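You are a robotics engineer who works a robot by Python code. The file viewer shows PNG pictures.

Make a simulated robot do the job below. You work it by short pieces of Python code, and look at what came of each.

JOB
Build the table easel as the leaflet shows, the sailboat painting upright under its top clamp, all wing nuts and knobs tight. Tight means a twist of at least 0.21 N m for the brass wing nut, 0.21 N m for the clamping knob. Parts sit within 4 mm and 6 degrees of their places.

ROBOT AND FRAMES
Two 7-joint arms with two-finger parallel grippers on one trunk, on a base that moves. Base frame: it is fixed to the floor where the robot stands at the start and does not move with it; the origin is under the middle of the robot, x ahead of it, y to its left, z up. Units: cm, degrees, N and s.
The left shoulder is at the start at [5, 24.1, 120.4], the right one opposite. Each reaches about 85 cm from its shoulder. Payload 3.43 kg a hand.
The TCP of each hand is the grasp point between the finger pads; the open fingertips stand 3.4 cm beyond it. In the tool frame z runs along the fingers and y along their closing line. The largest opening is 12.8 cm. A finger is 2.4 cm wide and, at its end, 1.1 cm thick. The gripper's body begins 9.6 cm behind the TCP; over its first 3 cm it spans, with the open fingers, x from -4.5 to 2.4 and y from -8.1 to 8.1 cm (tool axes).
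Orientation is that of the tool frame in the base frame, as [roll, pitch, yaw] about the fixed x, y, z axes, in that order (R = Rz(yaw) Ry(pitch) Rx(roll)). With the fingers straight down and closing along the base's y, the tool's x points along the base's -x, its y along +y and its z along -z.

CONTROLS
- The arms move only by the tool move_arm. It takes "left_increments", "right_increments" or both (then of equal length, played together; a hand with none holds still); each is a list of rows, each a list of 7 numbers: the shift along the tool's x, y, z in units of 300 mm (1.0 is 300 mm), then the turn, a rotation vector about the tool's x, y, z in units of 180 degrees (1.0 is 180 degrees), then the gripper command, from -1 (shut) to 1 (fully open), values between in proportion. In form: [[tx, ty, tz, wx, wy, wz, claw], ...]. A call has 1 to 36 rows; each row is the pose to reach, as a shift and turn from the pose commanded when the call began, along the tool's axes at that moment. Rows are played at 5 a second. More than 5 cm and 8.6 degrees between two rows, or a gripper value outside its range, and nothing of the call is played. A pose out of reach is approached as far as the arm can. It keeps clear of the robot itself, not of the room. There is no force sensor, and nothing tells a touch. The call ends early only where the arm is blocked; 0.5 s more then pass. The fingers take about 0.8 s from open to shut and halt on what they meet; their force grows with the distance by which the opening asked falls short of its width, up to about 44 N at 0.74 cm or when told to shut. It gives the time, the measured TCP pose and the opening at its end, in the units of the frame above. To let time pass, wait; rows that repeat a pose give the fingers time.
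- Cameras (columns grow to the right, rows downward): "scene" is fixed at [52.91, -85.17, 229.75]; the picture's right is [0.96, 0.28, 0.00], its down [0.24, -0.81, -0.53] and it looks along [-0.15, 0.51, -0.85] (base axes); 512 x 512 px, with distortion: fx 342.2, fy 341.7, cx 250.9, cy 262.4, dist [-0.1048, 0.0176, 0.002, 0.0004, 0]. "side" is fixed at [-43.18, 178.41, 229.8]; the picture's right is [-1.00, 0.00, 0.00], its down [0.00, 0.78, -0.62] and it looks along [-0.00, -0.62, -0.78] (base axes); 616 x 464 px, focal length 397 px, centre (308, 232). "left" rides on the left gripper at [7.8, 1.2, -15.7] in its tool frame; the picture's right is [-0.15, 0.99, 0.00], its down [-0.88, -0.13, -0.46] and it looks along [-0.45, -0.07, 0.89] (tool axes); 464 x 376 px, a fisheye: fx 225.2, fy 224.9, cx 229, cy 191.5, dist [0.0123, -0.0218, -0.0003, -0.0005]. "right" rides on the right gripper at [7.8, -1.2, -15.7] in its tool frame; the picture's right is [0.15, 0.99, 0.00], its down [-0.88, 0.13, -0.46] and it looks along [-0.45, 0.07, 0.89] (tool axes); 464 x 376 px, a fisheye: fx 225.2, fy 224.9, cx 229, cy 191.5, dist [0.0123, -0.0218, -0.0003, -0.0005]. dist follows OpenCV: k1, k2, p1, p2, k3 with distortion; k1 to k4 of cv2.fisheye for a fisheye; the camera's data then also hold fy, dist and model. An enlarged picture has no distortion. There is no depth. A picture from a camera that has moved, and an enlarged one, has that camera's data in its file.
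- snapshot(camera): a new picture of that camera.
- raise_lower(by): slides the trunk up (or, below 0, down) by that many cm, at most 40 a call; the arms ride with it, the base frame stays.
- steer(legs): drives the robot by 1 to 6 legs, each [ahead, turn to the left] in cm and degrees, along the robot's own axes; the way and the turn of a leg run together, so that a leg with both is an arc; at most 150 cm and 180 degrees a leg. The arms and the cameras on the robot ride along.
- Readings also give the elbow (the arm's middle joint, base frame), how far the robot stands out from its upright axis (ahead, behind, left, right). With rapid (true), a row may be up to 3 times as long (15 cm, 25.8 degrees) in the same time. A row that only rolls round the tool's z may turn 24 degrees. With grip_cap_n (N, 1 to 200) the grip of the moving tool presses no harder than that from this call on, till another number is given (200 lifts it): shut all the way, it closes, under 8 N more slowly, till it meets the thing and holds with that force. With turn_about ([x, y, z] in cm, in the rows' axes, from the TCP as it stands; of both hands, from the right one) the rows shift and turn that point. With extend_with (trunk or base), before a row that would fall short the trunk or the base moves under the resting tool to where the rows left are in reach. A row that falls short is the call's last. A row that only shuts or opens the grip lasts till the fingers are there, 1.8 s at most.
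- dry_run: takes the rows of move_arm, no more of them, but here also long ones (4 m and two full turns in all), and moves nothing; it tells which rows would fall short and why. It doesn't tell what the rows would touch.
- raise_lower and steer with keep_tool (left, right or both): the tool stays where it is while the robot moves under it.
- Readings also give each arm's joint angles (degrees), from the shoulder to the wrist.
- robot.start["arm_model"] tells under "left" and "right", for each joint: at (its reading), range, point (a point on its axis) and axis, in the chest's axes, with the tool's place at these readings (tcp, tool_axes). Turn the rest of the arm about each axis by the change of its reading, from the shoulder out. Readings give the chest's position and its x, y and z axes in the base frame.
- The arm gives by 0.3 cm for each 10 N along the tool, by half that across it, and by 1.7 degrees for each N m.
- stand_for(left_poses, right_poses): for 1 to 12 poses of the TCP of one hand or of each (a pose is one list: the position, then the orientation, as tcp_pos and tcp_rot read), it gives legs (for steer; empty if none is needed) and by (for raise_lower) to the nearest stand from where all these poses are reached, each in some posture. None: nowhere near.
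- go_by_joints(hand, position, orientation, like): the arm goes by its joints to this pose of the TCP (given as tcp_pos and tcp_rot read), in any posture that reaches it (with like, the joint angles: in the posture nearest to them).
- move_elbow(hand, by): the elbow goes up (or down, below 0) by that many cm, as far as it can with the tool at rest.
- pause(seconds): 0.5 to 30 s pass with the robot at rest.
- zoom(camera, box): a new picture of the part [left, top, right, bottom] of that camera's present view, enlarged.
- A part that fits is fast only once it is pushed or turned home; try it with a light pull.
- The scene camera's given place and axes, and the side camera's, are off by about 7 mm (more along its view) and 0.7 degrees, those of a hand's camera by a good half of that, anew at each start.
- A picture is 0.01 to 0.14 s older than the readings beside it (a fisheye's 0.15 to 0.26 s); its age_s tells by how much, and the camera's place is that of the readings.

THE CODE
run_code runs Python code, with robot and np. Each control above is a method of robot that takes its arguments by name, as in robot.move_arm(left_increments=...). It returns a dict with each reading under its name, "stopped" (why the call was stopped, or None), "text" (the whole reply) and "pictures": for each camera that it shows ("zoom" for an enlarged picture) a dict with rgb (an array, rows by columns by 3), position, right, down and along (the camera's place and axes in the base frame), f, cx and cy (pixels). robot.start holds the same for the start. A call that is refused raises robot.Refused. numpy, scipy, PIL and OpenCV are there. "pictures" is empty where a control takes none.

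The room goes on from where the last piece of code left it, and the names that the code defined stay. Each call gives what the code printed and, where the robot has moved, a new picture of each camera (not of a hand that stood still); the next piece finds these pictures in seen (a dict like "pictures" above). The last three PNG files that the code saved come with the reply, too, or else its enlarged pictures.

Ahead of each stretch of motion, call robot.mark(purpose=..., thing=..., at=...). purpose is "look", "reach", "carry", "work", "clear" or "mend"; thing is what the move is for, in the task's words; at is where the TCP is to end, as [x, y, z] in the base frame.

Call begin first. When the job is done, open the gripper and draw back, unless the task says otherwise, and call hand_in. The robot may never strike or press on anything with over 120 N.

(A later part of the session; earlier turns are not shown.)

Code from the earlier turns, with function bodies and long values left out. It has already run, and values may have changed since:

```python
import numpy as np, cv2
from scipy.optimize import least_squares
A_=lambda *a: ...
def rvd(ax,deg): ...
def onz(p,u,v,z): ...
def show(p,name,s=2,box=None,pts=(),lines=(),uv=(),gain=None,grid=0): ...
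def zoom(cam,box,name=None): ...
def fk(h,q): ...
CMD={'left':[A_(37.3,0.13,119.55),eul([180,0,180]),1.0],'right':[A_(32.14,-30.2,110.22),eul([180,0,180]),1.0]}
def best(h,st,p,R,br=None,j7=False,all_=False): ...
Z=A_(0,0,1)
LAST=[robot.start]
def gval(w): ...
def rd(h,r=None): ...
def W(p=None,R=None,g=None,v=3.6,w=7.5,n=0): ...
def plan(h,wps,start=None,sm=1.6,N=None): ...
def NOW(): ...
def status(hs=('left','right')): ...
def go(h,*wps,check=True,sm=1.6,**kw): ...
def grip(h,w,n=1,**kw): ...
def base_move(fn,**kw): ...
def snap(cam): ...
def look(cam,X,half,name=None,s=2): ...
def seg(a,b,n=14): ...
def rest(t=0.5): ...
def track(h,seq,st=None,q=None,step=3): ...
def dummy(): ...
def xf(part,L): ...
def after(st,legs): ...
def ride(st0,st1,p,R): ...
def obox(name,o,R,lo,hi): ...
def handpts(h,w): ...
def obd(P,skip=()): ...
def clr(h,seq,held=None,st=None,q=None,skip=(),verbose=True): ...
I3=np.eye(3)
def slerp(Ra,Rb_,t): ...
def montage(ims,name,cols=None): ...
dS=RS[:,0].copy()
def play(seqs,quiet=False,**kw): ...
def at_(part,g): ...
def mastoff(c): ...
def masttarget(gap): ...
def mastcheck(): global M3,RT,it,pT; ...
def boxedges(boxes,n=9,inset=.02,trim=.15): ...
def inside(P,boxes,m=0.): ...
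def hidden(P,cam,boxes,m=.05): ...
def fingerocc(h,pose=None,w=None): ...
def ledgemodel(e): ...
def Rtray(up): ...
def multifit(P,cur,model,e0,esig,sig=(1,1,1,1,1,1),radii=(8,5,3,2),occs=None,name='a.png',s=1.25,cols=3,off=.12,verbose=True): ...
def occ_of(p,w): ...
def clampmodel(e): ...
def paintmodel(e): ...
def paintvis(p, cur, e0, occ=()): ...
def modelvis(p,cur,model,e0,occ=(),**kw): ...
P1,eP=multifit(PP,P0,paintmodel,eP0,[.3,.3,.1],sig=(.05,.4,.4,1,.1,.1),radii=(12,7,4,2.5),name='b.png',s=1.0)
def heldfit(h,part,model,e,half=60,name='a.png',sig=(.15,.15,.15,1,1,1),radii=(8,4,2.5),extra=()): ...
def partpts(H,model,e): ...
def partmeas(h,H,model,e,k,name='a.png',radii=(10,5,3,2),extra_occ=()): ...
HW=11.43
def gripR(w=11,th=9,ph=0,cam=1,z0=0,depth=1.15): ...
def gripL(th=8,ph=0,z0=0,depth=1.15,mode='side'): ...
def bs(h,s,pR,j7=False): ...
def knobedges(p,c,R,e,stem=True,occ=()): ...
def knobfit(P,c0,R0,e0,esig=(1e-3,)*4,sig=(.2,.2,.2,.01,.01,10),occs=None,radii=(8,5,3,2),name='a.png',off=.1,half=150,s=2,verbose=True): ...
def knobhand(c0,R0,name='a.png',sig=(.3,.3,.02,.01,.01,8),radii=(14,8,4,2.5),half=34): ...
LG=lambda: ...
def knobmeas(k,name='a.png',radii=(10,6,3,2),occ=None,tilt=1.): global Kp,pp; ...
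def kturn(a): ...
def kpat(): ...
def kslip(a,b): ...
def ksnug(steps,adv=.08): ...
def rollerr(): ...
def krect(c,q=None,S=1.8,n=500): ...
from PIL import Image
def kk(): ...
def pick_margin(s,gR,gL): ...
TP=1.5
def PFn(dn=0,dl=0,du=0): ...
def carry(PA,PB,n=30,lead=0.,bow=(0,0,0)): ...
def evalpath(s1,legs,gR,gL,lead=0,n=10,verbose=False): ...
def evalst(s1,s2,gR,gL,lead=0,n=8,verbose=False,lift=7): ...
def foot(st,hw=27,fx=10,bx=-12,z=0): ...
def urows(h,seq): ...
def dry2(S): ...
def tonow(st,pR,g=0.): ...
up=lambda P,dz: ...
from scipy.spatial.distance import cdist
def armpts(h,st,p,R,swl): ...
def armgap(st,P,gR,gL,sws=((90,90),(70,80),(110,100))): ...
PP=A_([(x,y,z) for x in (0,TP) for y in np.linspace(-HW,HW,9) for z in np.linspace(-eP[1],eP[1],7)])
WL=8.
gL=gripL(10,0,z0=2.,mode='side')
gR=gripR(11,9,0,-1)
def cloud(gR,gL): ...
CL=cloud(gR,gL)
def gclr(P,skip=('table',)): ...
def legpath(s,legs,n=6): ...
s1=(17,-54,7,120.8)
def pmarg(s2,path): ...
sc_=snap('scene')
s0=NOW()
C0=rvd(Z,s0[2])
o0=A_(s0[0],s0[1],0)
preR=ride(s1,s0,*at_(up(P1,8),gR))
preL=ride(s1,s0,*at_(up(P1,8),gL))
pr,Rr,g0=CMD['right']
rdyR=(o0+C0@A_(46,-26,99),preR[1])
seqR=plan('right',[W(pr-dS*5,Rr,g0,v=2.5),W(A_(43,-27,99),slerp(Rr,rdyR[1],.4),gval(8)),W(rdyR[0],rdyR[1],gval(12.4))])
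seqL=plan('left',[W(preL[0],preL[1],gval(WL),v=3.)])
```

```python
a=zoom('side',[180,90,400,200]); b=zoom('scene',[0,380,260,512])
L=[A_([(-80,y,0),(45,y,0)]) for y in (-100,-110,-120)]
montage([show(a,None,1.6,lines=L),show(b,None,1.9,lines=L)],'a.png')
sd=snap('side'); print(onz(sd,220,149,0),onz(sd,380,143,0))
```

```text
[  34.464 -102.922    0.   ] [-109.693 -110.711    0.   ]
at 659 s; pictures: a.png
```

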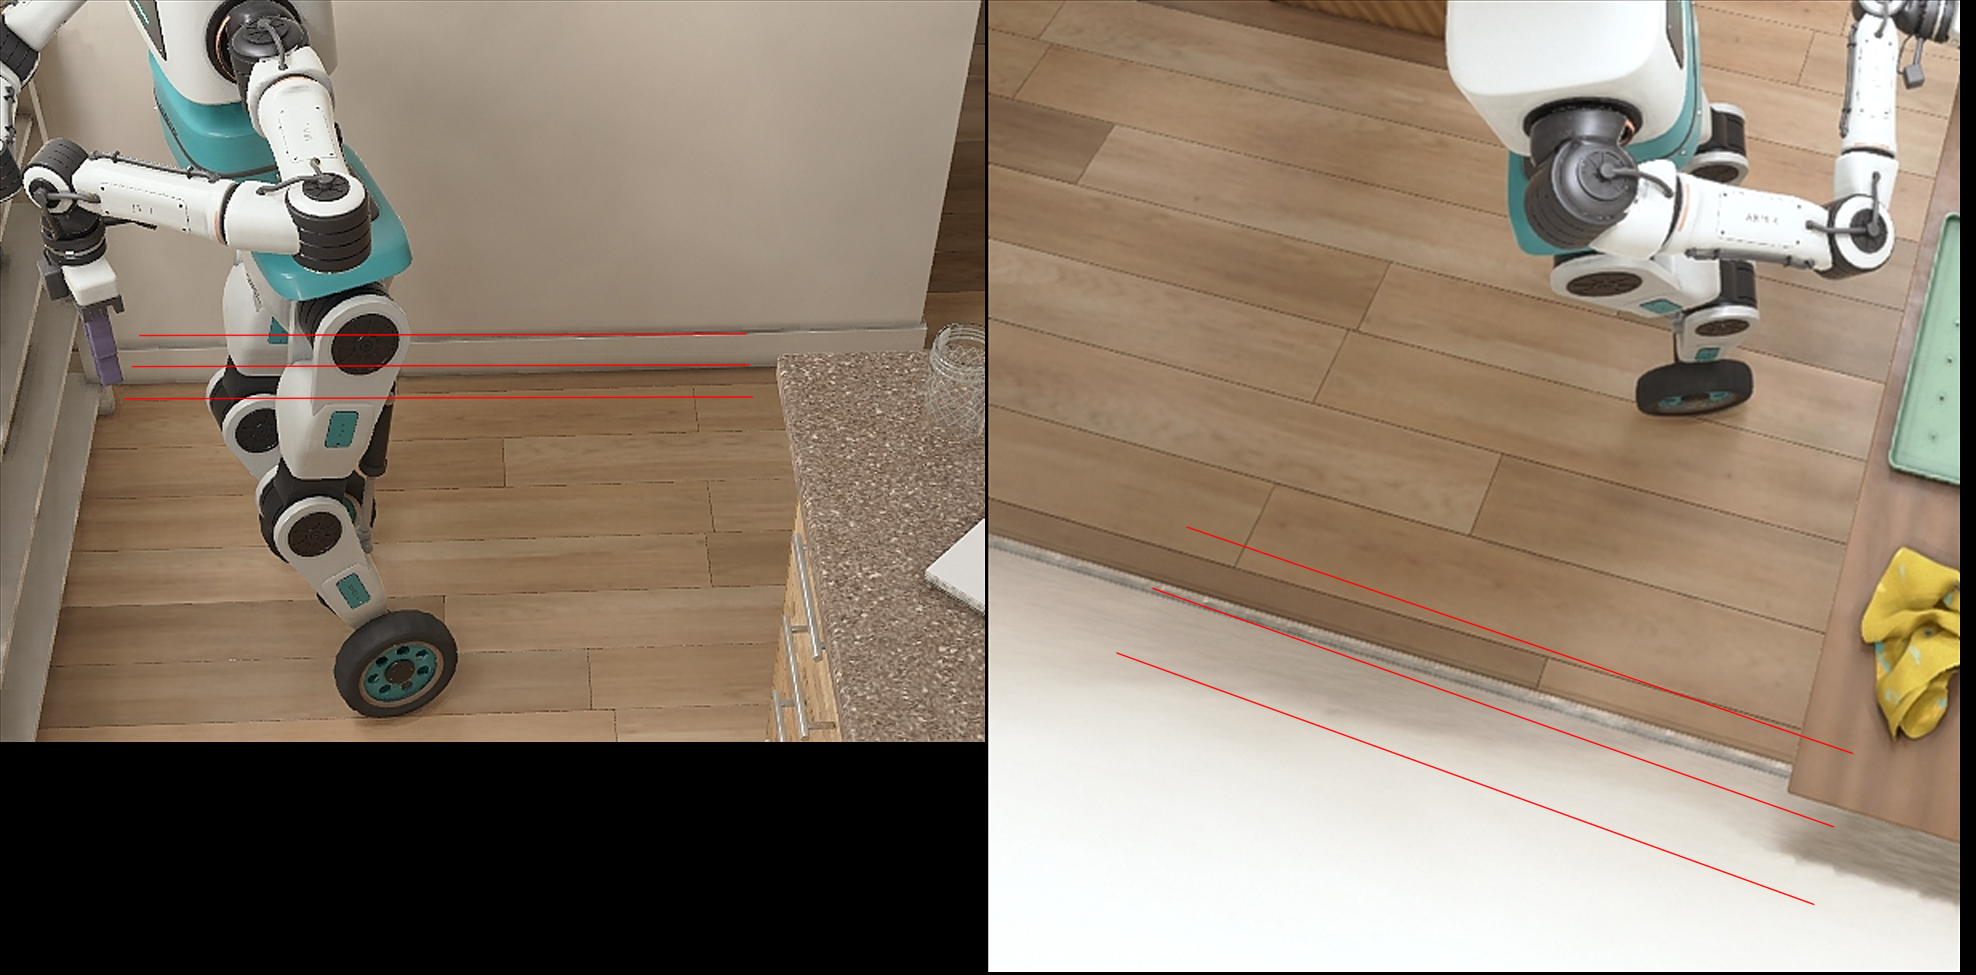

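```python
obox('wallR',np.zeros(3),I3,A_(-100,-130,0),A_(100,-104,250))
def solve3(s0,s1,back):
    f=lambda x:A_(after(s0,[[back,0],[0,x[0]],[x[1],x[2]]])[:3])-A_(s1[:3])
    x=least_squares(f,[-60,35,45]).x; return [[back,0.],[0.,float(x[0])],[float(x[1]),float(x[2])]]
def robotpts(poses,st):
    out={}
    for h,(p,R,w,el) in poses.items():
        out[h]=np.vstack(list(handpts(h,w).values()))@R.T+p
        out[h+'arm']=seg(el,p-23.6*R[:,2],10)
    return out
def driveclr(legs,poses,s0,n=8):
    X=robotpts(poses,s0); res={}
    for s in legpath(s0,legs,n):
        C=rvd(Z,s[2]-s0[2])
        for k,P in X.items():
            d,o=obd((P-[s0[0],s0[1],0])@C.T+[s[0],s[1],0]); d-=6*('arm' in k)
            if (k,o) not in res or d<res[(k,o)]: res[(k,o)]=round(float(d),1)
    return {k:v for k,v in res.items() if v<14}
s0=NOW()
for back in (-14,-18,-22):
    legs=solve3(s0,s1,back)
    poses={'right':(pr-dS*5,Rr,4,A_(LAST[0]['right_elbow'])),'left':(*CMD['left'][:2],.6,A_(LAST[0]['left_elbow']))}
    print(np.round(legs,1).tolist(),driveclr(legs,poses,s0))
```

```text
[[-14.0, 0.0], [0.0, -70.0], [37.9, 52.8]] {('right', 'stClo'): 6.9, ('rightarm', 'table'): 11.2, ('left', 'table'): 9.4, ('right', 'base'): 7.6, ('right', 'table'): 7.9, ('leftarm', 'stChi'): 8.4, ('rightarm', 'wallR'): 11.0, ('leftarm', 'nutRhi'): 12.8, ('left', 'base'): 6.6, ('right', 'clamp'): 5.2, ('rightarm', 'clamp'): 10.8}
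[[-18.0, 0.0], [0.0, -62.0], [40.6, 44.8]] {('right', 'base'): 7.2, ('rightarm', 'table'): 11.2, ('left', 'table'): 9.4, ('right', 'table'): 7.9, ('rightarm', 'wallR'): 11.6, ('leftarm', 'stChi'): 8.4, ('left', 'base'): 6.6, ('right', 'clamp'): 5.2, ('rightarm', 'clamp'): 10.8}
[[-22.0, 0.0], [0.0, -55.2], [43.5, 38.0]] {('right', 'base'): 7.3, ('rightarm', 'table'): 11.2, ('left', 'table'): 9.4, ('right', 'table'): 7.9, ('rightarm', 'wallR'): 12.3, ('leftarm', 'stChi'): 8.4, ('left', 'base'): 6.6, ('right', 'clamp'): 5.2, ('rightarm', 'clamp'): 10.8}
at 659 s; pictures: none, as the robot has not moved
```

```python
robot.mark(purpose='clear',thing='clamping knob',at=[float(v) for v in pr-dS*5.5])
go('right',W(pr-dS*5.5,Rr,g0,v=2.5))
legs=solve3(NOW(),s1,-16); print(legs)
robot.mark(purpose='reach',thing='sailboat painting',at=[float(v) for v in ride(NOW(),s1,*CMD['right'][:2])[0]])
base_move(robot.steer,legs=legs); print(NOW()); print(LAST[0]['text'])
```

```text
right t 659.7 pos [ 45.7  -16.67  99.64] err(tool) [-0.093 -0.185  0.103] [-0.1   0.02 -0.22] w 3.99 q [  52    6  -82   99  -27 -108   14] chest z 120.78
[[-16, 0.0], [0.0, -65.89728225277406], [39.20355329204604, 48.697282252774066]]
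stopped in leg 3: the robot was blocked (the scanner: something stands in the base's way); the commanded pose is now the measured one [16.5, -54.42, 5.2] [16.69, -54.44, 120.72] [57.8, 28.0, 61.2, 30.5]
(16.69, -54.44, 5.2, 120.72)
clock: 670.5
left_tcp_pos: [46.18, -14.97, 98.07]
left_tcp_rot: [179.9, 0.0, -171.6]
left_gripper_width: 0.59
left_joint angles: [85.0, 85.8, -82.9, 127.2, 90.9, -91.9, 44.5]
left_elbow: [20.89, 1.09, 120.57]
right_tcp_pos: [70.57, -52.26, 99.53]
right_tcp_rot: [-103.6, 18.3, -107.4]
right_gripper_width: 3.99
right_joint angles: [51.5, 5.9, -82.2, 99.3, -26.7, -107.6, 14.2]
right_elbow: [48.15, -77.11, 101.51]
trunk travel left (down, up): [-37.9, 2.2]
robot x, y, heading: [16.5, -54.42, 5.2]
stands out: [57.8, 28.0, 61.2, 30.5]
chest position: [16.69, -54.44, 120.72]
chest axes: [[0.9958, 0.0911, 0.0], [-0.0911, 0.9958, 0.0], [0.0, 0.0, 1.0]]
stopped in leg 3: the robot was blocked (the scanner: something stands in the base's way); the commanded pose is now the measured one
at 671 s; pictures: scene, right, left, side
```

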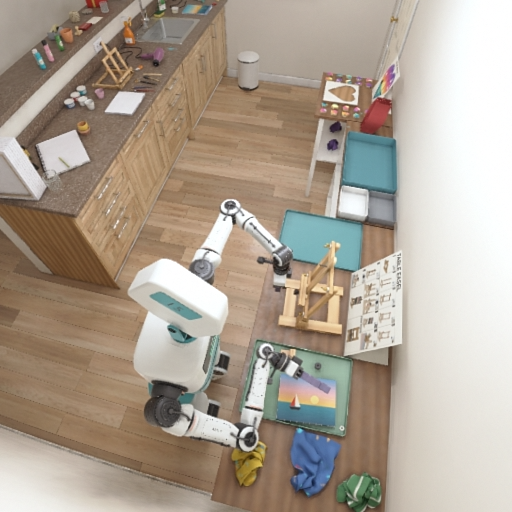

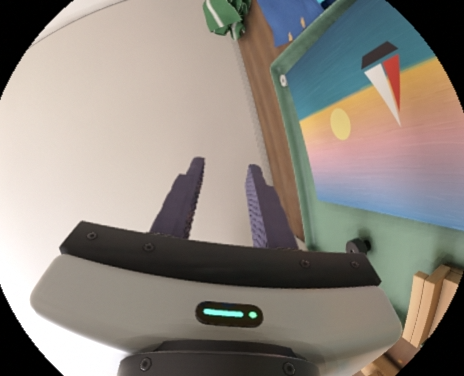

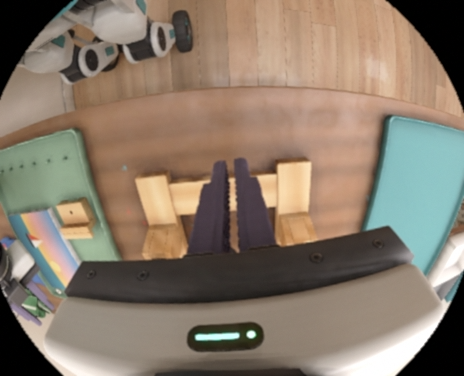

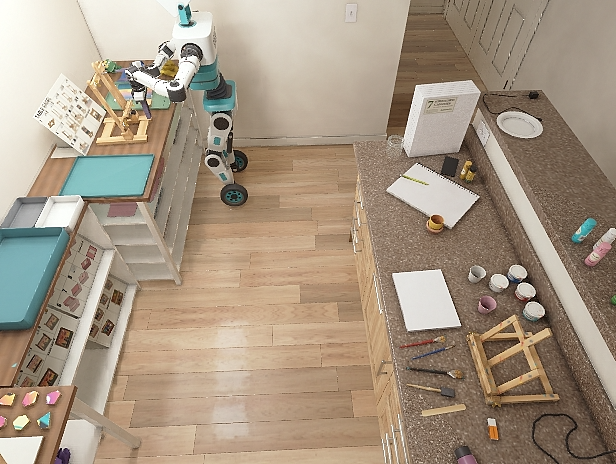

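```python
print(CMD['right'][0],rd('right')[0],CMD['left'][0],rd('left')[0])
s1=NOW(); print(pick_margin(s1,gR,gL))
for P in (up(P1,9),P1): armgap(s1,P,gR,gL)
pr,Rr,g0=CMD['right']; pl_,Rl,_=CMD['left']
preR=at_(up(P1,5),gR); preL=at_(up(P1,5),gL); preL=(preL[0]+P1[1][:,1]*.7,preL[1]); print(preR[0],preL[0])
seqR=plan('right',[W(A_(74.5,-54.5,98),slerp(Rr,preR[1],.65),gval(9)),W(*preR,gval(12.4))])
seqL=plan('left',[W(A_(43.5,-26,99),slerp(Rl,preL[1],.25),gval(2)),W(A_(50.5,-49,98),slerp(Rl,preL[1],.85),gval(7)),W(*preL,gval(WL),v=2.5)])
print(len(seqR),len(seqL))
_=clr('right',seqR[::2]+seqR[-1:]); _=clr('left',seqL[::2]+seqL[-1:])
print(dry2({'right':seqR+[(*at_(P1,gR),0),(*at_(up(P1,9),gR),0)]})); print(dry2({'left':seqL})); dummy()
```

```text
[ 70.57 -52.26  99.53] [ 70.57 -52.26  99.53] [ 46.18 -14.97  98.07] [ 46.18 -14.97  98.07]
(np.float64(11.1), [np.float64(11.1), np.float64(18.3), np.float64(13.0), np.float64(18.9)])
axes [14.9, 14.5, 14.8] hand-hand 10.5 Rarm-Lhand 3.0 Larm-Rhand 10.0 [ 91.  -2. -90.  33.  95. -99. -57.] [ 90.   5. -90. 103.  81. -92. 100.]
axes [14.7, 14.0, 15.0] hand-hand 10.5 Rarm-Lhand 4.4 Larm-Rhand 10.0 [ 83.  -3. -92.  29.  93. -91. -60.] [ 82.   5. -98. 101.  71. -85. 101.]
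[ 74.956 -54.968  94.978] [ 54.443 -55.774  93.876]
15 15
0 [ 70.7 -52.3  99.5] [  52    6  -81  101  -24 -107   12] m 7 e0.0 
1 [ 71.5 -52.8  99.1] [  53    9  -74  104  -11 -105    4] m 10 e0.0 
2 [ 72.5 -53.3  98.8] [  55   10  -66  104    5 -103   -6] m 11 e0.0 
3 [ 73.4 -53.9  98.4] [  58   10  -58   98   20 -103  -16] m 11 e0.0 
4 [ 74.3 -54.4  98.1] [  62    9  -53   87   33 -105  -27] m 10 e0.0 
5 [ 74.6 -54.7  97. ] [  66    6  -50   73   43 -106  -38] m 8 e0.0 
6 [ 74.8 -54.9  95.7] [  71    0  -50   52   50 -108  -51] m 7 e0.0 
7 [ 75. -55.  95.] [  77   -6  -50   33   52 -107  -61] m 8 e0.0 fing 5.2 table;
8 [ 75. -55.  95.] [  77   -6  -50   33   52 -107  -61] m 8 e0.0 fing 5.2 table;
0 [ 45.9 -16.2  98.2] [ 85  85 -83 129  91 -92  47] m 14 e0.0 
1 [ 44.3 -22.6  98.7] [ 86  79 -82 139  91 -93  63] m 5 e0.0 
2 [ 44.6 -29.6  98.8] [ 87  64 -82 142  90 -94  81] m 2 e0.0 
3 [ 46.7 -36.4  98.5] [ 87  46 -84 137  86 -95  94] m 6 e0.0 
4 [ 48.8 -43.3  98.2] [ 88  30 -86 129  83 -95 101] m 14 e0.0 
5 [ 50.9 -49.5  97.5] [ 87  17 -87 119  80 -95 104] m 19 e0.0 
6 [ 53.1 -53.5  95.3] [ 86  10 -90 110  76 -93 103] m 22 e0.0 fing 4.2 clamp;
7 [ 54.4 -55.8  93.9] [ 85   5 -92 104  74 -91 101] m 23 e0.0 fing 5.0 table;
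8 [ 54.4 -55.8  93.9] [ 85   5 -92 104  74 -91 101] m 23 e0.0 fing 5.0 table;
every row is in reach
left hand would fall short: row 8, 9, 10, 11, 12, 13, 14, 15 (row 8: the arm would meet the other arm; short by 0.9 cm and 0.0 degrees; the last pose is in reach with the trunk moved by -10.0 cm; with extend_with the robot looks for a place from which the rows are in reach)
at 671 s; pictures: scene, side, a.png
```

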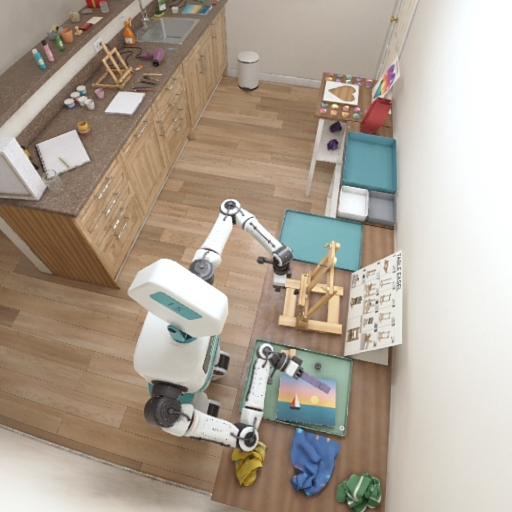

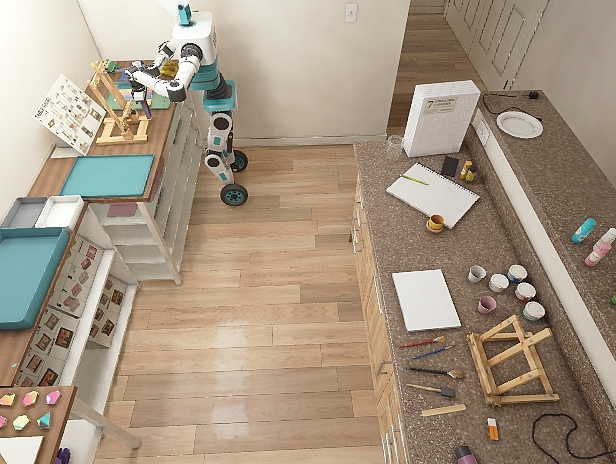

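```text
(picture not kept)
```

```python
def ptsq(h,st,q):
    f=fk(h,A_(q)); C=rvd(Z,st[2]); o=A_(st[0],st[1],st[3]); J=f[2]@C.T+o; p=f[0]@C.T+o; R=C@f[1]; Wr=p-23.6*R[:,2]
    return np.vstack([seg(J[1],J[3],14),seg(J[3],Wr,14),seg(Wr,p-13*R[:,2],5)]),p,R
AR,pR_,RR_=ptsq('right',s1,LAST[0]['right_joint angles']); hr=np.vstack(list(handpts('right',4).values()))@RR_.T+pR_
for i in (5,6,7,8):
    p,R,g=seqL[i]; B=armpts('left',s1,p,R,90); hl=np.vstack(list(handpts('left',5).values()))@R.T+p
    print(i,p.round(1),'axes %.1f'%cdist(AR,B[1]).min(),'Rarm-Lhand %.1f'%(cdist(AR,hl).min()-5.5),'hand-hand %.1f'%cdist(hr,hl).min())
for dh in (0,4,7):
  st=(s1[0],s1[1],s1[2]+dh,s1[3]); print(dh,pick_margin(st,gR,gL)[1])
  for P in (P1,up(P1,9)):
    p2,R2=at_(P,gL); hl=np.vstack(list(handpts('left',WL).values()))@R2.T+p2; B=armpts('left',st,p2,R2,90)
    print('   ',[(sw,round(float(cdist(A[1],B[1]).min()),1),round(float(cdist(A[1],hl).min()-5.5),1)) for sw in (50,70,90,110) for A in [armpts('right',st,*at_(P,gR),sw)] if A])
```

```text
5 [ 45.6 -33.   98.7] axes 16.0 Rarm-Lhand 1.7 hand-hand 5.9
6 [ 46.7 -36.4  98.5] axes 12.8 Rarm-Lhand -1.1 hand-hand 3.3
7 [ 47.7 -39.9  98.4] axes 9.8 Rarm-Lhand -3.2 hand-hand 1.6
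8 [ 48.8 -43.3  98.2] axes 7.5 Rarm-Lhand -4.6 hand-hand 0.9
0 [np.float64(11.1), np.float64(18.3), np.float64(13.0), np.float64(18.9)]
    [(50, 13.1, 1.9), (70, 14.0, 3.3), (90, 14.7, 4.4), (110, 15.0, 5.4)]
    [(50, 13.4, 0.7), (70, 14.5, 2.0), (90, 14.9, 3.0), (110, 14.8, 3.7)]
4 [np.float64(20.0), np.float64(14.5), np.float64(21.0), np.float64(15.1)]
    [(50, 15.1, 2.7), (70, 16.5, 4.5), (90, 17.3, 6.1), (110, 17.6, 7.4)]
    [(50, 15.3, 2.5), (70, 16.7, 3.8), (90, 17.4, 4.9), (110, 17.2, 5.7)]
7 [np.float64(25.2), np.float64(11.6), np.float64(25.3), np.float64(12.2)]
    [(50, 16.1, 3.4), (70, 17.7, 5.4), (90, 18.6, 7.1), (110, 19.0, 8.5)]
    [(50, 16.3, 2.8), (70, 17.9, 4.9), (90, 18.6, 6.0), (110, 18.4, 6.9)]
at 671 s; pictures: none, as the robot has not moved
```

```python
seqL2=[tuple(CMD['left'])]*4+seqL
T=track('right',seqR)
for i in range(0,len(seqL2),2):
    A,pA,RA=ptsq('right',s1,T[min(i,len(T)-1),:7]); p,R,g=seqL2[i]; B=armpts('left',s1,p,R,90); hl=np.vstack(list(handpts('left',6).values()))@R.T+p
    print(i,'axes %.1f'%cdist(A,B[1]).min(),'Rarm-Lhand %.1f'%(cdist(A,hl).min()-5.5))
robot.mark(purpose='reach',thing='sailboat painting',at=[float(v) for v in at_(P1,gR)[0]])
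r=play({'right':seqR,'left':seqL2}); rest(); print(LAST[0]['right_elbow'],LAST[0]['left_elbow'])
```

```text
0 axes 33.0 Rarm-Lhand 18.9
2 axes 34.9 Rarm-Lhand 21.2
4 axes 36.4 Rarm-Lhand 22.8
6 axes 34.0 Rarm-Lhand 20.1
8 axes 32.3 Rarm-Lhand 18.7
10 axes 30.9 Rarm-Lhand 17.1
12 axes 27.2 Rarm-Lhand 12.7
14 axes 20.3 Rarm-Lhand 6.4
16 axes 16.0 Rarm-Lhand 3.2
18 axes 13.6 Rarm-Lhand 1.0
right t 675.1 pos [ 74.81 -55.01  94.94] err(tool) [0.021 0.142 0.061] [ 0.12 -0.31  0.3 ] w 12.41 q [  76   -6  -49   34   52 -107  -61] chest z 120.69
left t 675.1 pos [ 54.44 -55.93  93.96] err(tool) [ 0.009 -0.154 -0.088] [0.   0.28 0.32] w 8.3 q [ 85   5 -92 103  75 -91 101] chest z 120.69
[53.33, -70.82, 114.75] [49.77, -26.16, 118.04]
at 676 s; pictures: scene, right, left, side
```

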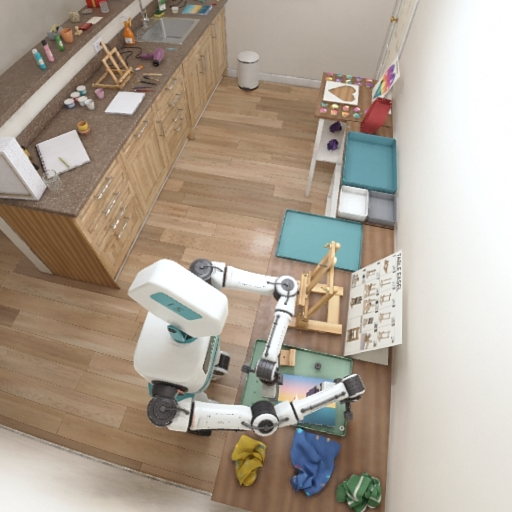

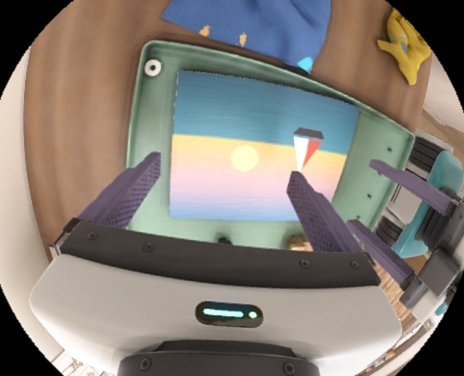

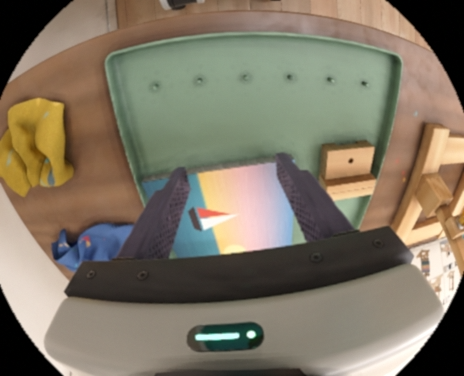

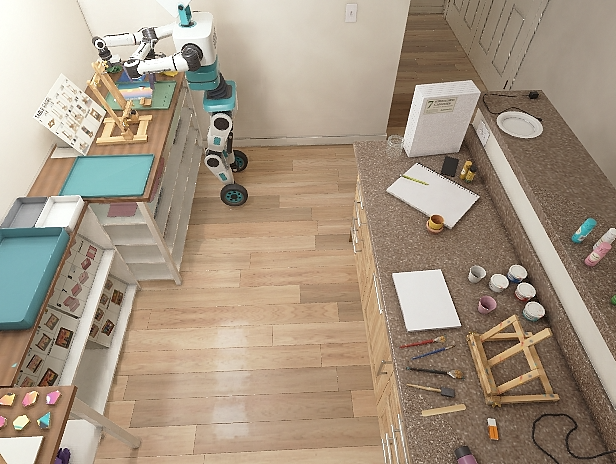

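```python
pR_=look('right',P1[0],125); pL_=look('left',P1[0]+P1[1][:,1]*HW,110)
def flines(h,w=None):
    p,R=rd(h); w=w or LAST[0][h+'_gripper_width']; out=[]
    for s in (1,-1):
        y0,y1=s*w/2,s*(w/2+1.1)
        out.append(A_([(1.2,y0,0),(1.2,y0,3.4),(-1.2,y0,3.4),(-1.2,y0,0)])@R.T+p); out.append(A_([(1.2,y0,3.4),(1.2,y1,3.4),(-1.2,y1,3.4),(-1.2,y0,3.4)])@R.T+p)
    return out
oc=[fingerocc('right'),fingerocc('left')]
ims=[show(p,None,2.1,lines=xf(P1,modelvis(p,P1,paintmodel,eP,occ=oc)(eP))+flines('right')+flines('left')) for p in (pR_,pL_)]
montage(ims,'a.png')
```

```text
at 676 s; pictures: a.png
```

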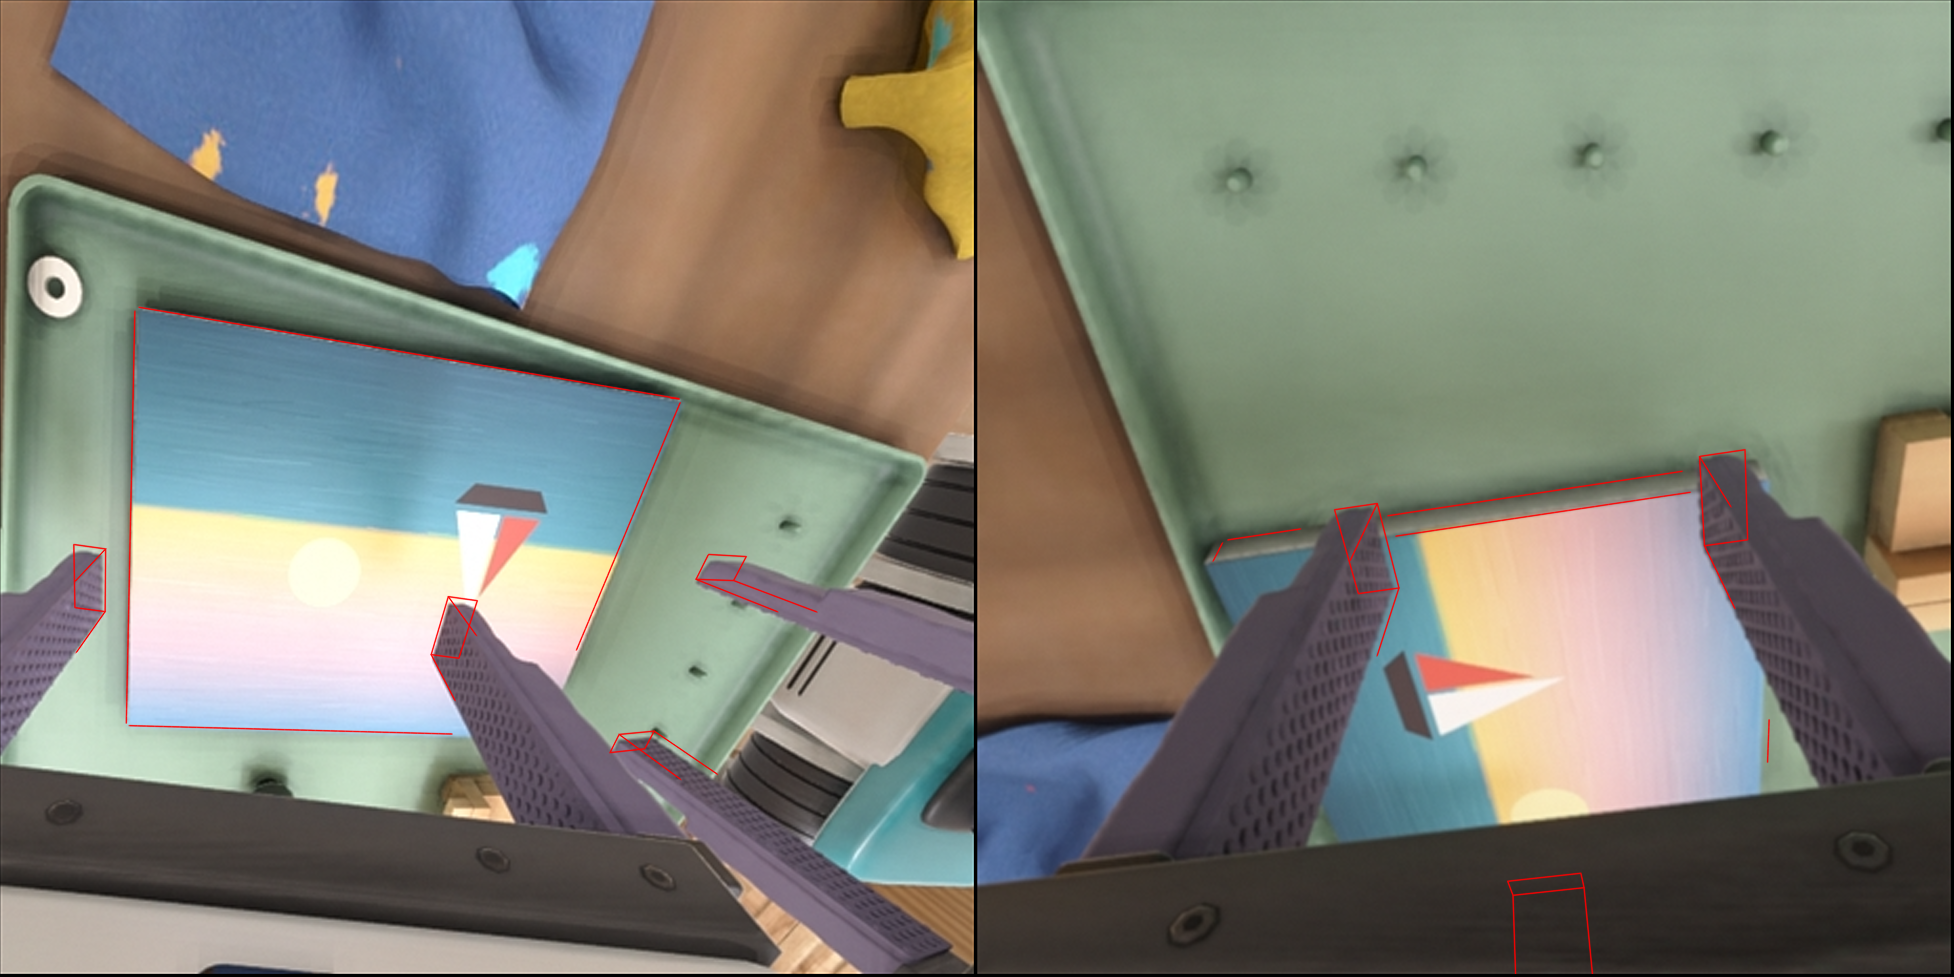

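```python
Pn,_=multifit([pR_],P1,paintmodel,eP,[.03,.03,.001],sig=(.3,.3,.08,.1,.1,.5),occs=[oc],radii=(6,3,2),name=None,off=.001)
print(Pn[0]-P1[0]); P1=Pn
gR=gripR(11,9,0,-1,depth=1.05); gL=gripL(7.5,0,z0=2.,depth=1.0,mode='side'); CL=cloud(gR,gL)
tR=at_(P1,gR); tL=at_(P1,gL); tLo=(tL[0]+P1[1][:,1]*.55,tL[1])
def tips(h):
    p,R=rd(h); w=LAST[0][h+'_gripper_width']; X=A_([(x,s*(w/2+t),3.4) for s in (1,-1) for t in (0,1.1) for x in (1.2,-1.2)])@R.T+p
    return ((X-P1[0])@P1[1]).round(2)
sR=plan('right',[W(*tR,CMD['right'][2],v=1.3)]); sL=plan('left',[W(*tLo,CMD['left'][2],v=1.3)]); print(len(sR),len(sL))
print(dry2({'right':sR,'left':sL}))
r=play({'right':sR,'left':sL}); rest(); print(tips('right')); print(tips('left'))
pR_=look('right',P1[0],125); pL_=look('left',P1[0]+P1[1][:,1]*HW,110); oc=[fingerocc('right'),fingerocc('left')]
montage([show(p,None,2.1,lines=xf(P1,modelvis(p,P1,paintmodel,eP,occ=oc)(eP))) for p in (pR_,pL_)],'a.png')
```

```text
pose [-0.081  0.059  0.03   0.086 -0.036  0.269] sizes [11.41  8.89  1.37] offsets [-0.  0.  0.]
[-0.062  0.021  0.081]
6 6
every row is in reach
right t 677.3 pos [ 74.96 -54.84  90.27] err(tool) [-0.11  -0.043 -0.15 ] [ 0.39 -0.26  0.22] w 12.41 q [  73   -6  -50   30   50 -102  -63] chest z 120.69
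left t 677.3 pos [ 54.51 -55.7   89.28] err(tool) [ 0.161  0.016 -0.055] [ 0.21 -0.19  0.24] w 8.04 q [ 80   6 -95 100  72 -87  98] chest z 120.69
[[ -0.87   0.07  -1.07]
 [ -0.88   0.06   1.33]
 [ -1.04   1.15  -1.07]
 [ -1.05   1.14   1.33]
 [  0.99 -12.2   -1.12]
 [  0.98 -12.21   1.28]
 [  1.15 -13.29  -1.12]
 [  1.14 -13.3    1.28]]
[[ 1.27 14.5   6.04]
 [ 0.94 12.12  6.03]
 [ 1.27 14.49  7.14]
 [ 0.94 12.12  7.13]
 [ 1.24 14.52 -2.  ]
 [ 0.92 12.14 -2.01]
 [ 1.24 14.52 -3.1 ]
 [ 0.91 12.14 -3.11]]
at 678 s; pictures: scene, right, left, side, a.png
```

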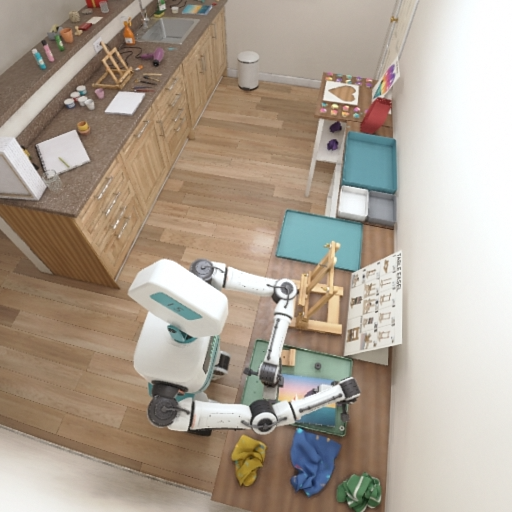

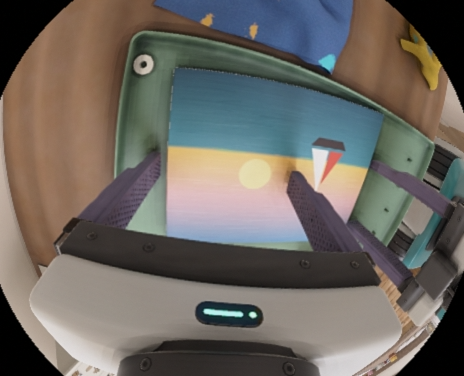

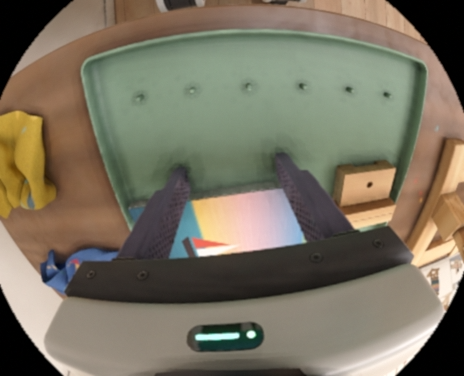

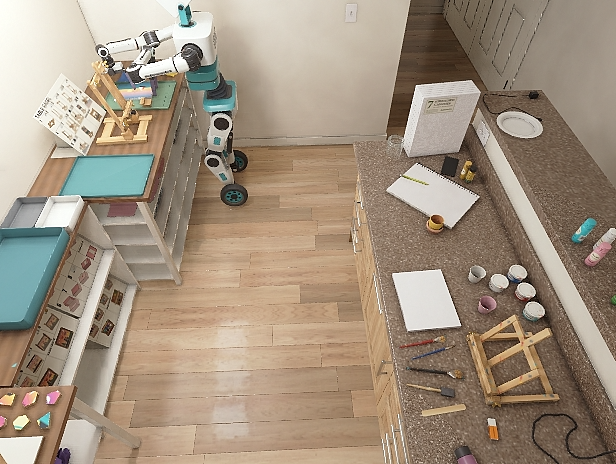

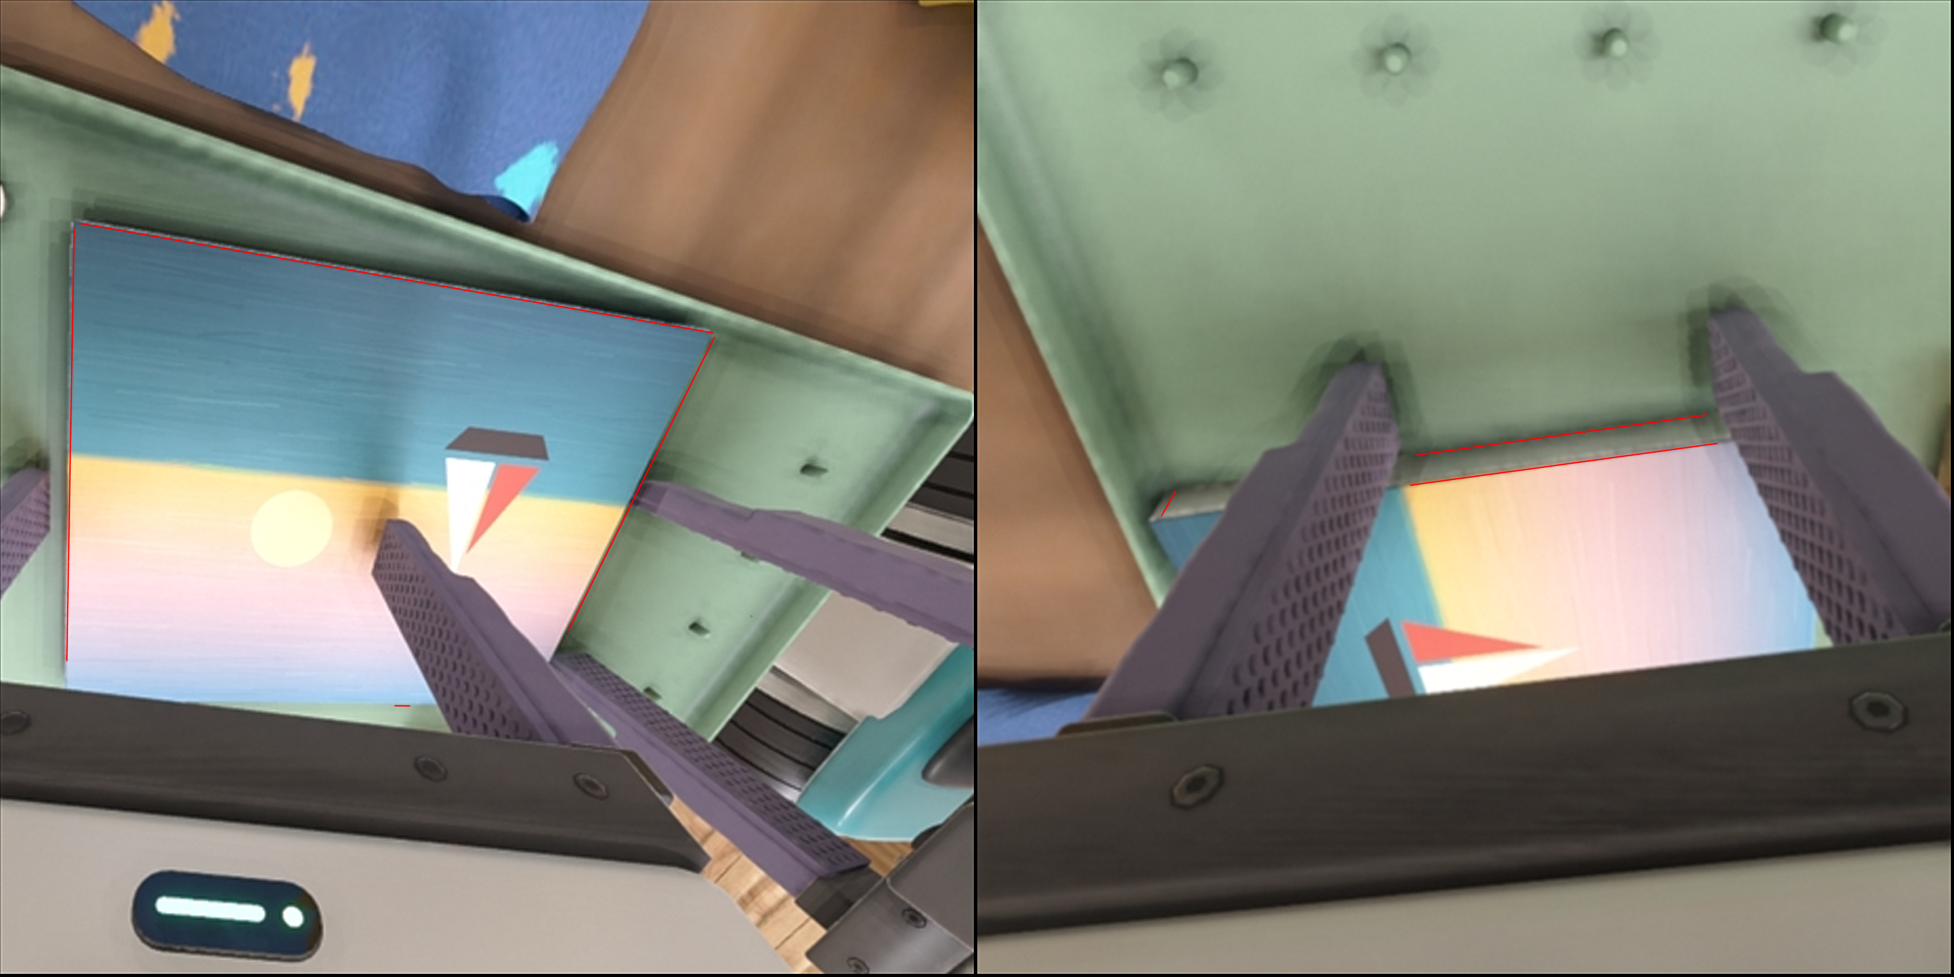

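```python
pr,Rr,gr=CMD['right']; pl_,Rl,gl=CMD['left']
pr2=pr+[0,0,-.18]; pl2=pl_+[0,0,-.1]-P1[1][:,1]*.85
robot.mark(purpose='reach',thing='sailboat painting',at=[float(v) for v in pr2])
r=play({'right':[(pr2,Rr,gr),(pr2,Rr,gr),(pr2,Rr,-1.)],'left':[((pl_+pl2)/2,Rl,gl),(pl2,Rl,gl),(pl2,Rl,gl)]},grip_cap_n=8); rest(); status(['right','left']); print(tips('right')[[0,4,5,6]]); print(tips('left')[[0,1,4,5]])
def ppics(P,name='a.png'):
    global pR_,pL_,oc
    pR_=look('right',P[0],125); pL_=look('left',P[0]+P[1][:,1]*HW,110); oc=[fingerocc('right'),fingerocc('left')]
    montage([show(p,None,2.1,lines=xf(P,modelvis(p,P,paintmodel,eP,occ=oc)(eP))) for p in (pR_,pL_)],name)
ppics(P1)
```

```text
right t 684.1 pos [ 75.07 -54.92  90.19] err(tool) [-0.016 -0.124 -0.265] [ 0.69 -0.05  0.16] w 5.9 q [  73   -7  -50   30   50 -101  -63] chest z 120.69
left t 684.1 pos [ 55.21 -55.67  89.18] err(tool) [ 0.312 -0.049 -0.077] [0.24 0.21 0.43] w 8.04 q [ 80   6 -94  99  72 -87  96] chest z 120.69
right t 684.7 pos [ 75.11 -54.97  90.18] err(tool) [ 0.039 -0.158 -0.26 ] [0.79 0.05 0.17] w 5.21 q [  73   -7  -50   30   50 -101  -63] chest z 120.69
left t 684.7 pos [ 55.18 -55.68  89.17] err(tool) [ 0.344 -0.055 -0.071] [0.15 0.31 0.53] w 8.04 q [ 80   6 -94  99  72 -87  96] chest z 120.69
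[[-0.23 -3.66 -1.24]
 [ 0.51 -8.82 -1.25]
 [ 0.52 -8.82  1.15]
 [ 0.67 -9.9  -1.25]]
[[ 1.39 13.84  5.97]
 [ 1.09 11.46  5.94]
 [ 1.38 13.92 -2.07]
 [ 1.08 11.54 -2.09]]
at 685 s; pictures: scene, right, left, side, a.png
```

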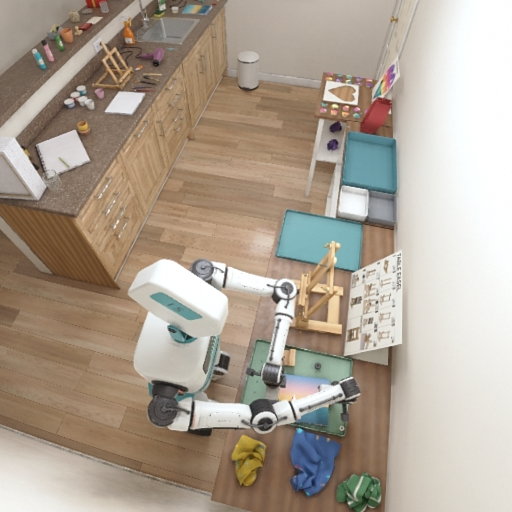

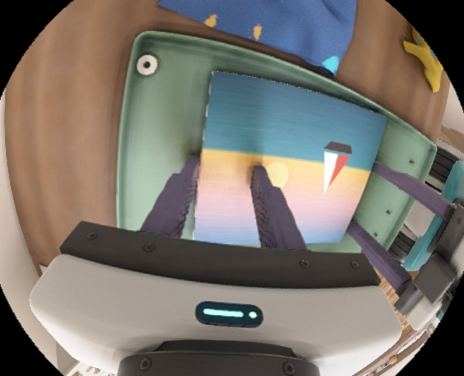

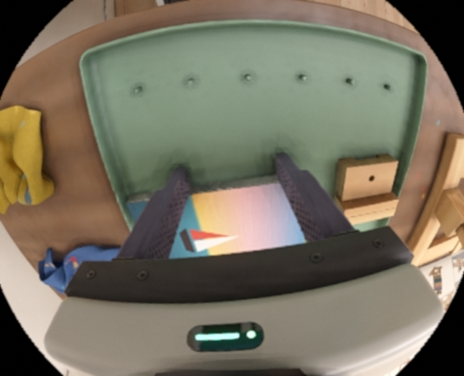

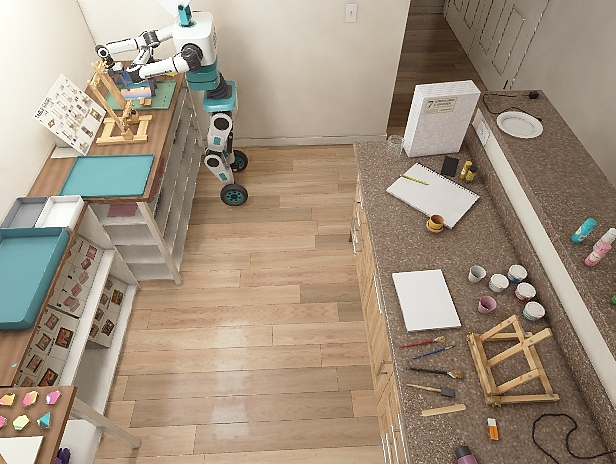

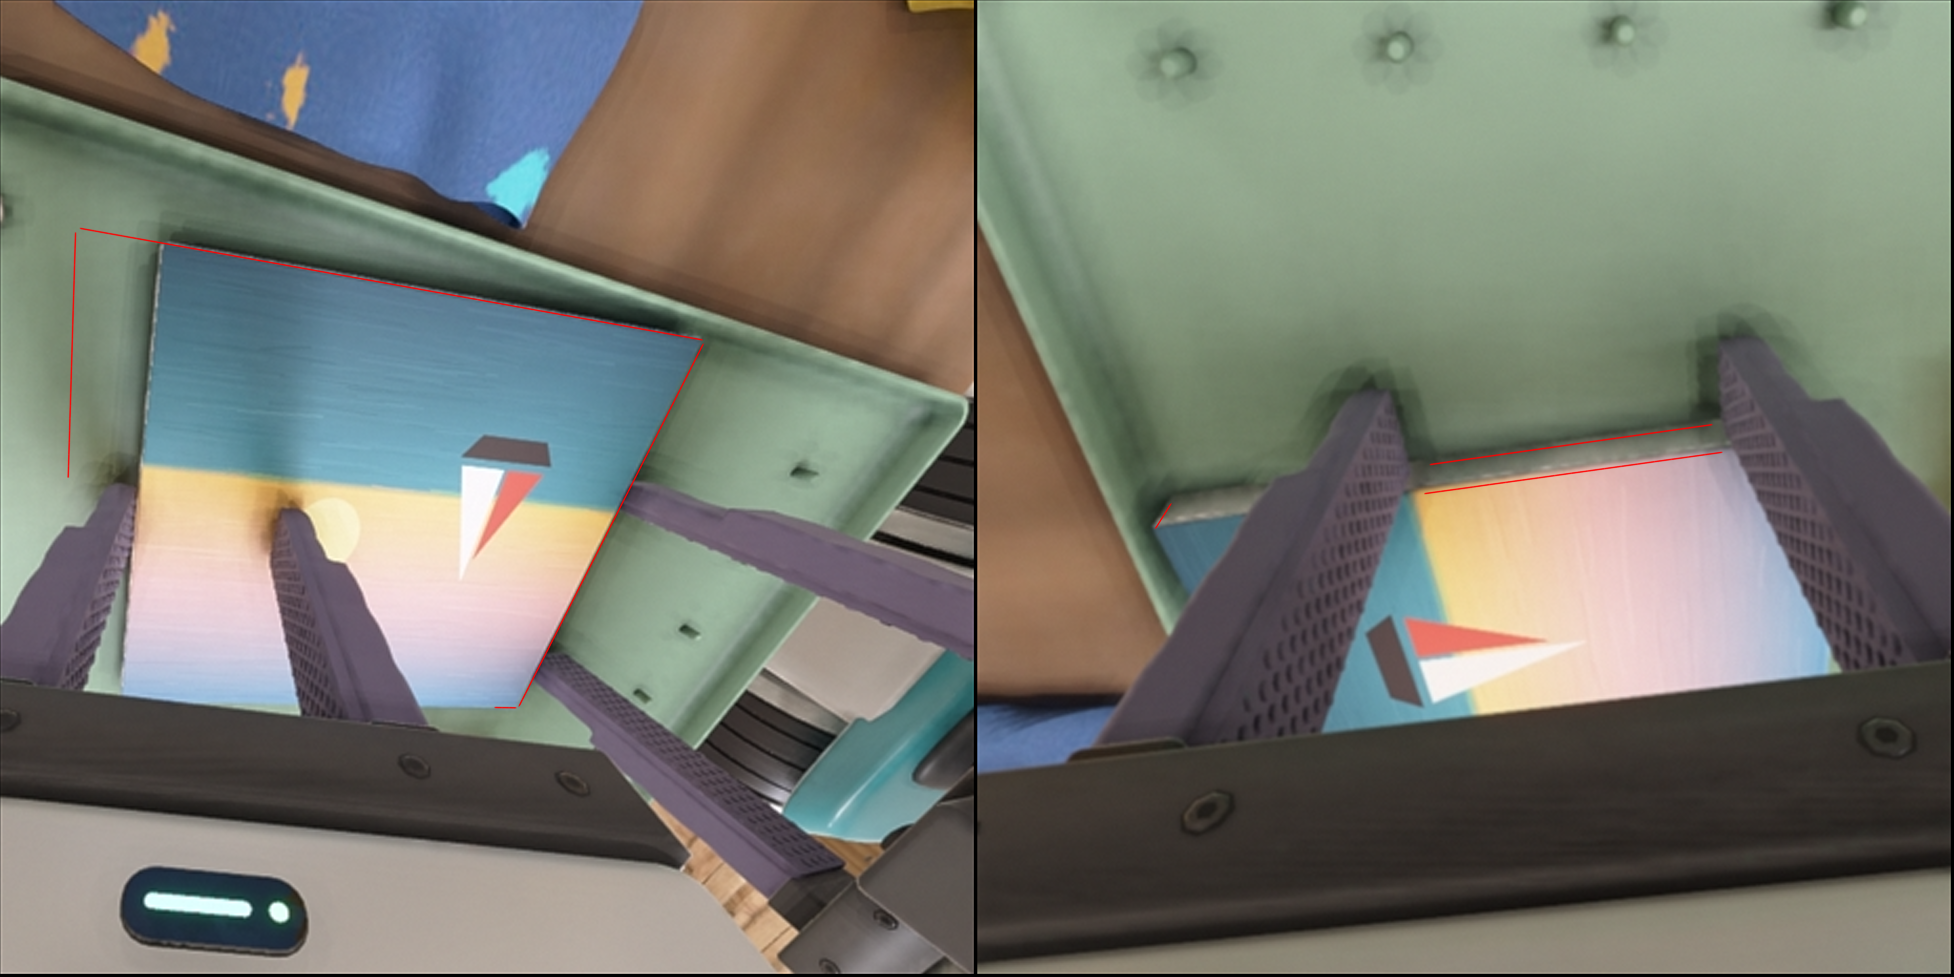

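```python
old=dict(seen)
robot.mark(purpose='mend',thing='sailboat painting',at=[float(v) for v in CMD['right'][0]])
print(robot.pause.__doc__ if False else '')
grip('right',12.4,grip_cap_n=30); rest(); status(['right','left'])
ppics(P1)
b=zoom('scene',[255,345,360,445]); c=zoom('side',[95,55,175,125])
Lm=xf(P1,[A_([(0,-HW,-eP[1]),(0,HW,-eP[1]),(0,HW,eP[1]),(0,-HW,eP[1]),(0,-HW,-eP[1])])]) if False else [A_([(0,-HW,-eP[1]),(0,HW,-eP[1]),(0,HW,eP[1]),(0,-HW,eP[1]),(0,-HW,-eP[1])])@P1[1].T+P1[0]]
montage([show(b,None,1.9,lines=Lm),show(c,None,1.6,lines=Lm)],'b.png')
Image.fromarray(old['scene']['rgb'][345:445,255:360]).resize((840,800),Image.BICUBIC).save('c.png')
```

```text
right t 686.1 pos [ 74.81 -54.91  90.14] err(tool) [-0.061  0.121 -0.174] [ 0.29 -0.01 -0.04] w 12.44 q [  73   -7  -50   29   50 -101  -64] chest z 120.69
right t 686.7 pos [ 74.82 -54.9   90.16] err(tool) [-0.069  0.114 -0.196] [ 0.29 -0.01 -0.04] w 12.44 q [  73   -7  -50   29   50 -101  -64] chest z 120.69
left t 686.7 pos [ 55.37 -55.57  89.27] err(tool) [ 0.13   0.029 -0.144] [ 0.21 -0.09  0.24] w 8.04 q [ 80   6 -94  99  72 -87  97] chest z 120.69
at 687 s; pictures: scene, right, side, a.png, b.png, c.png
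```

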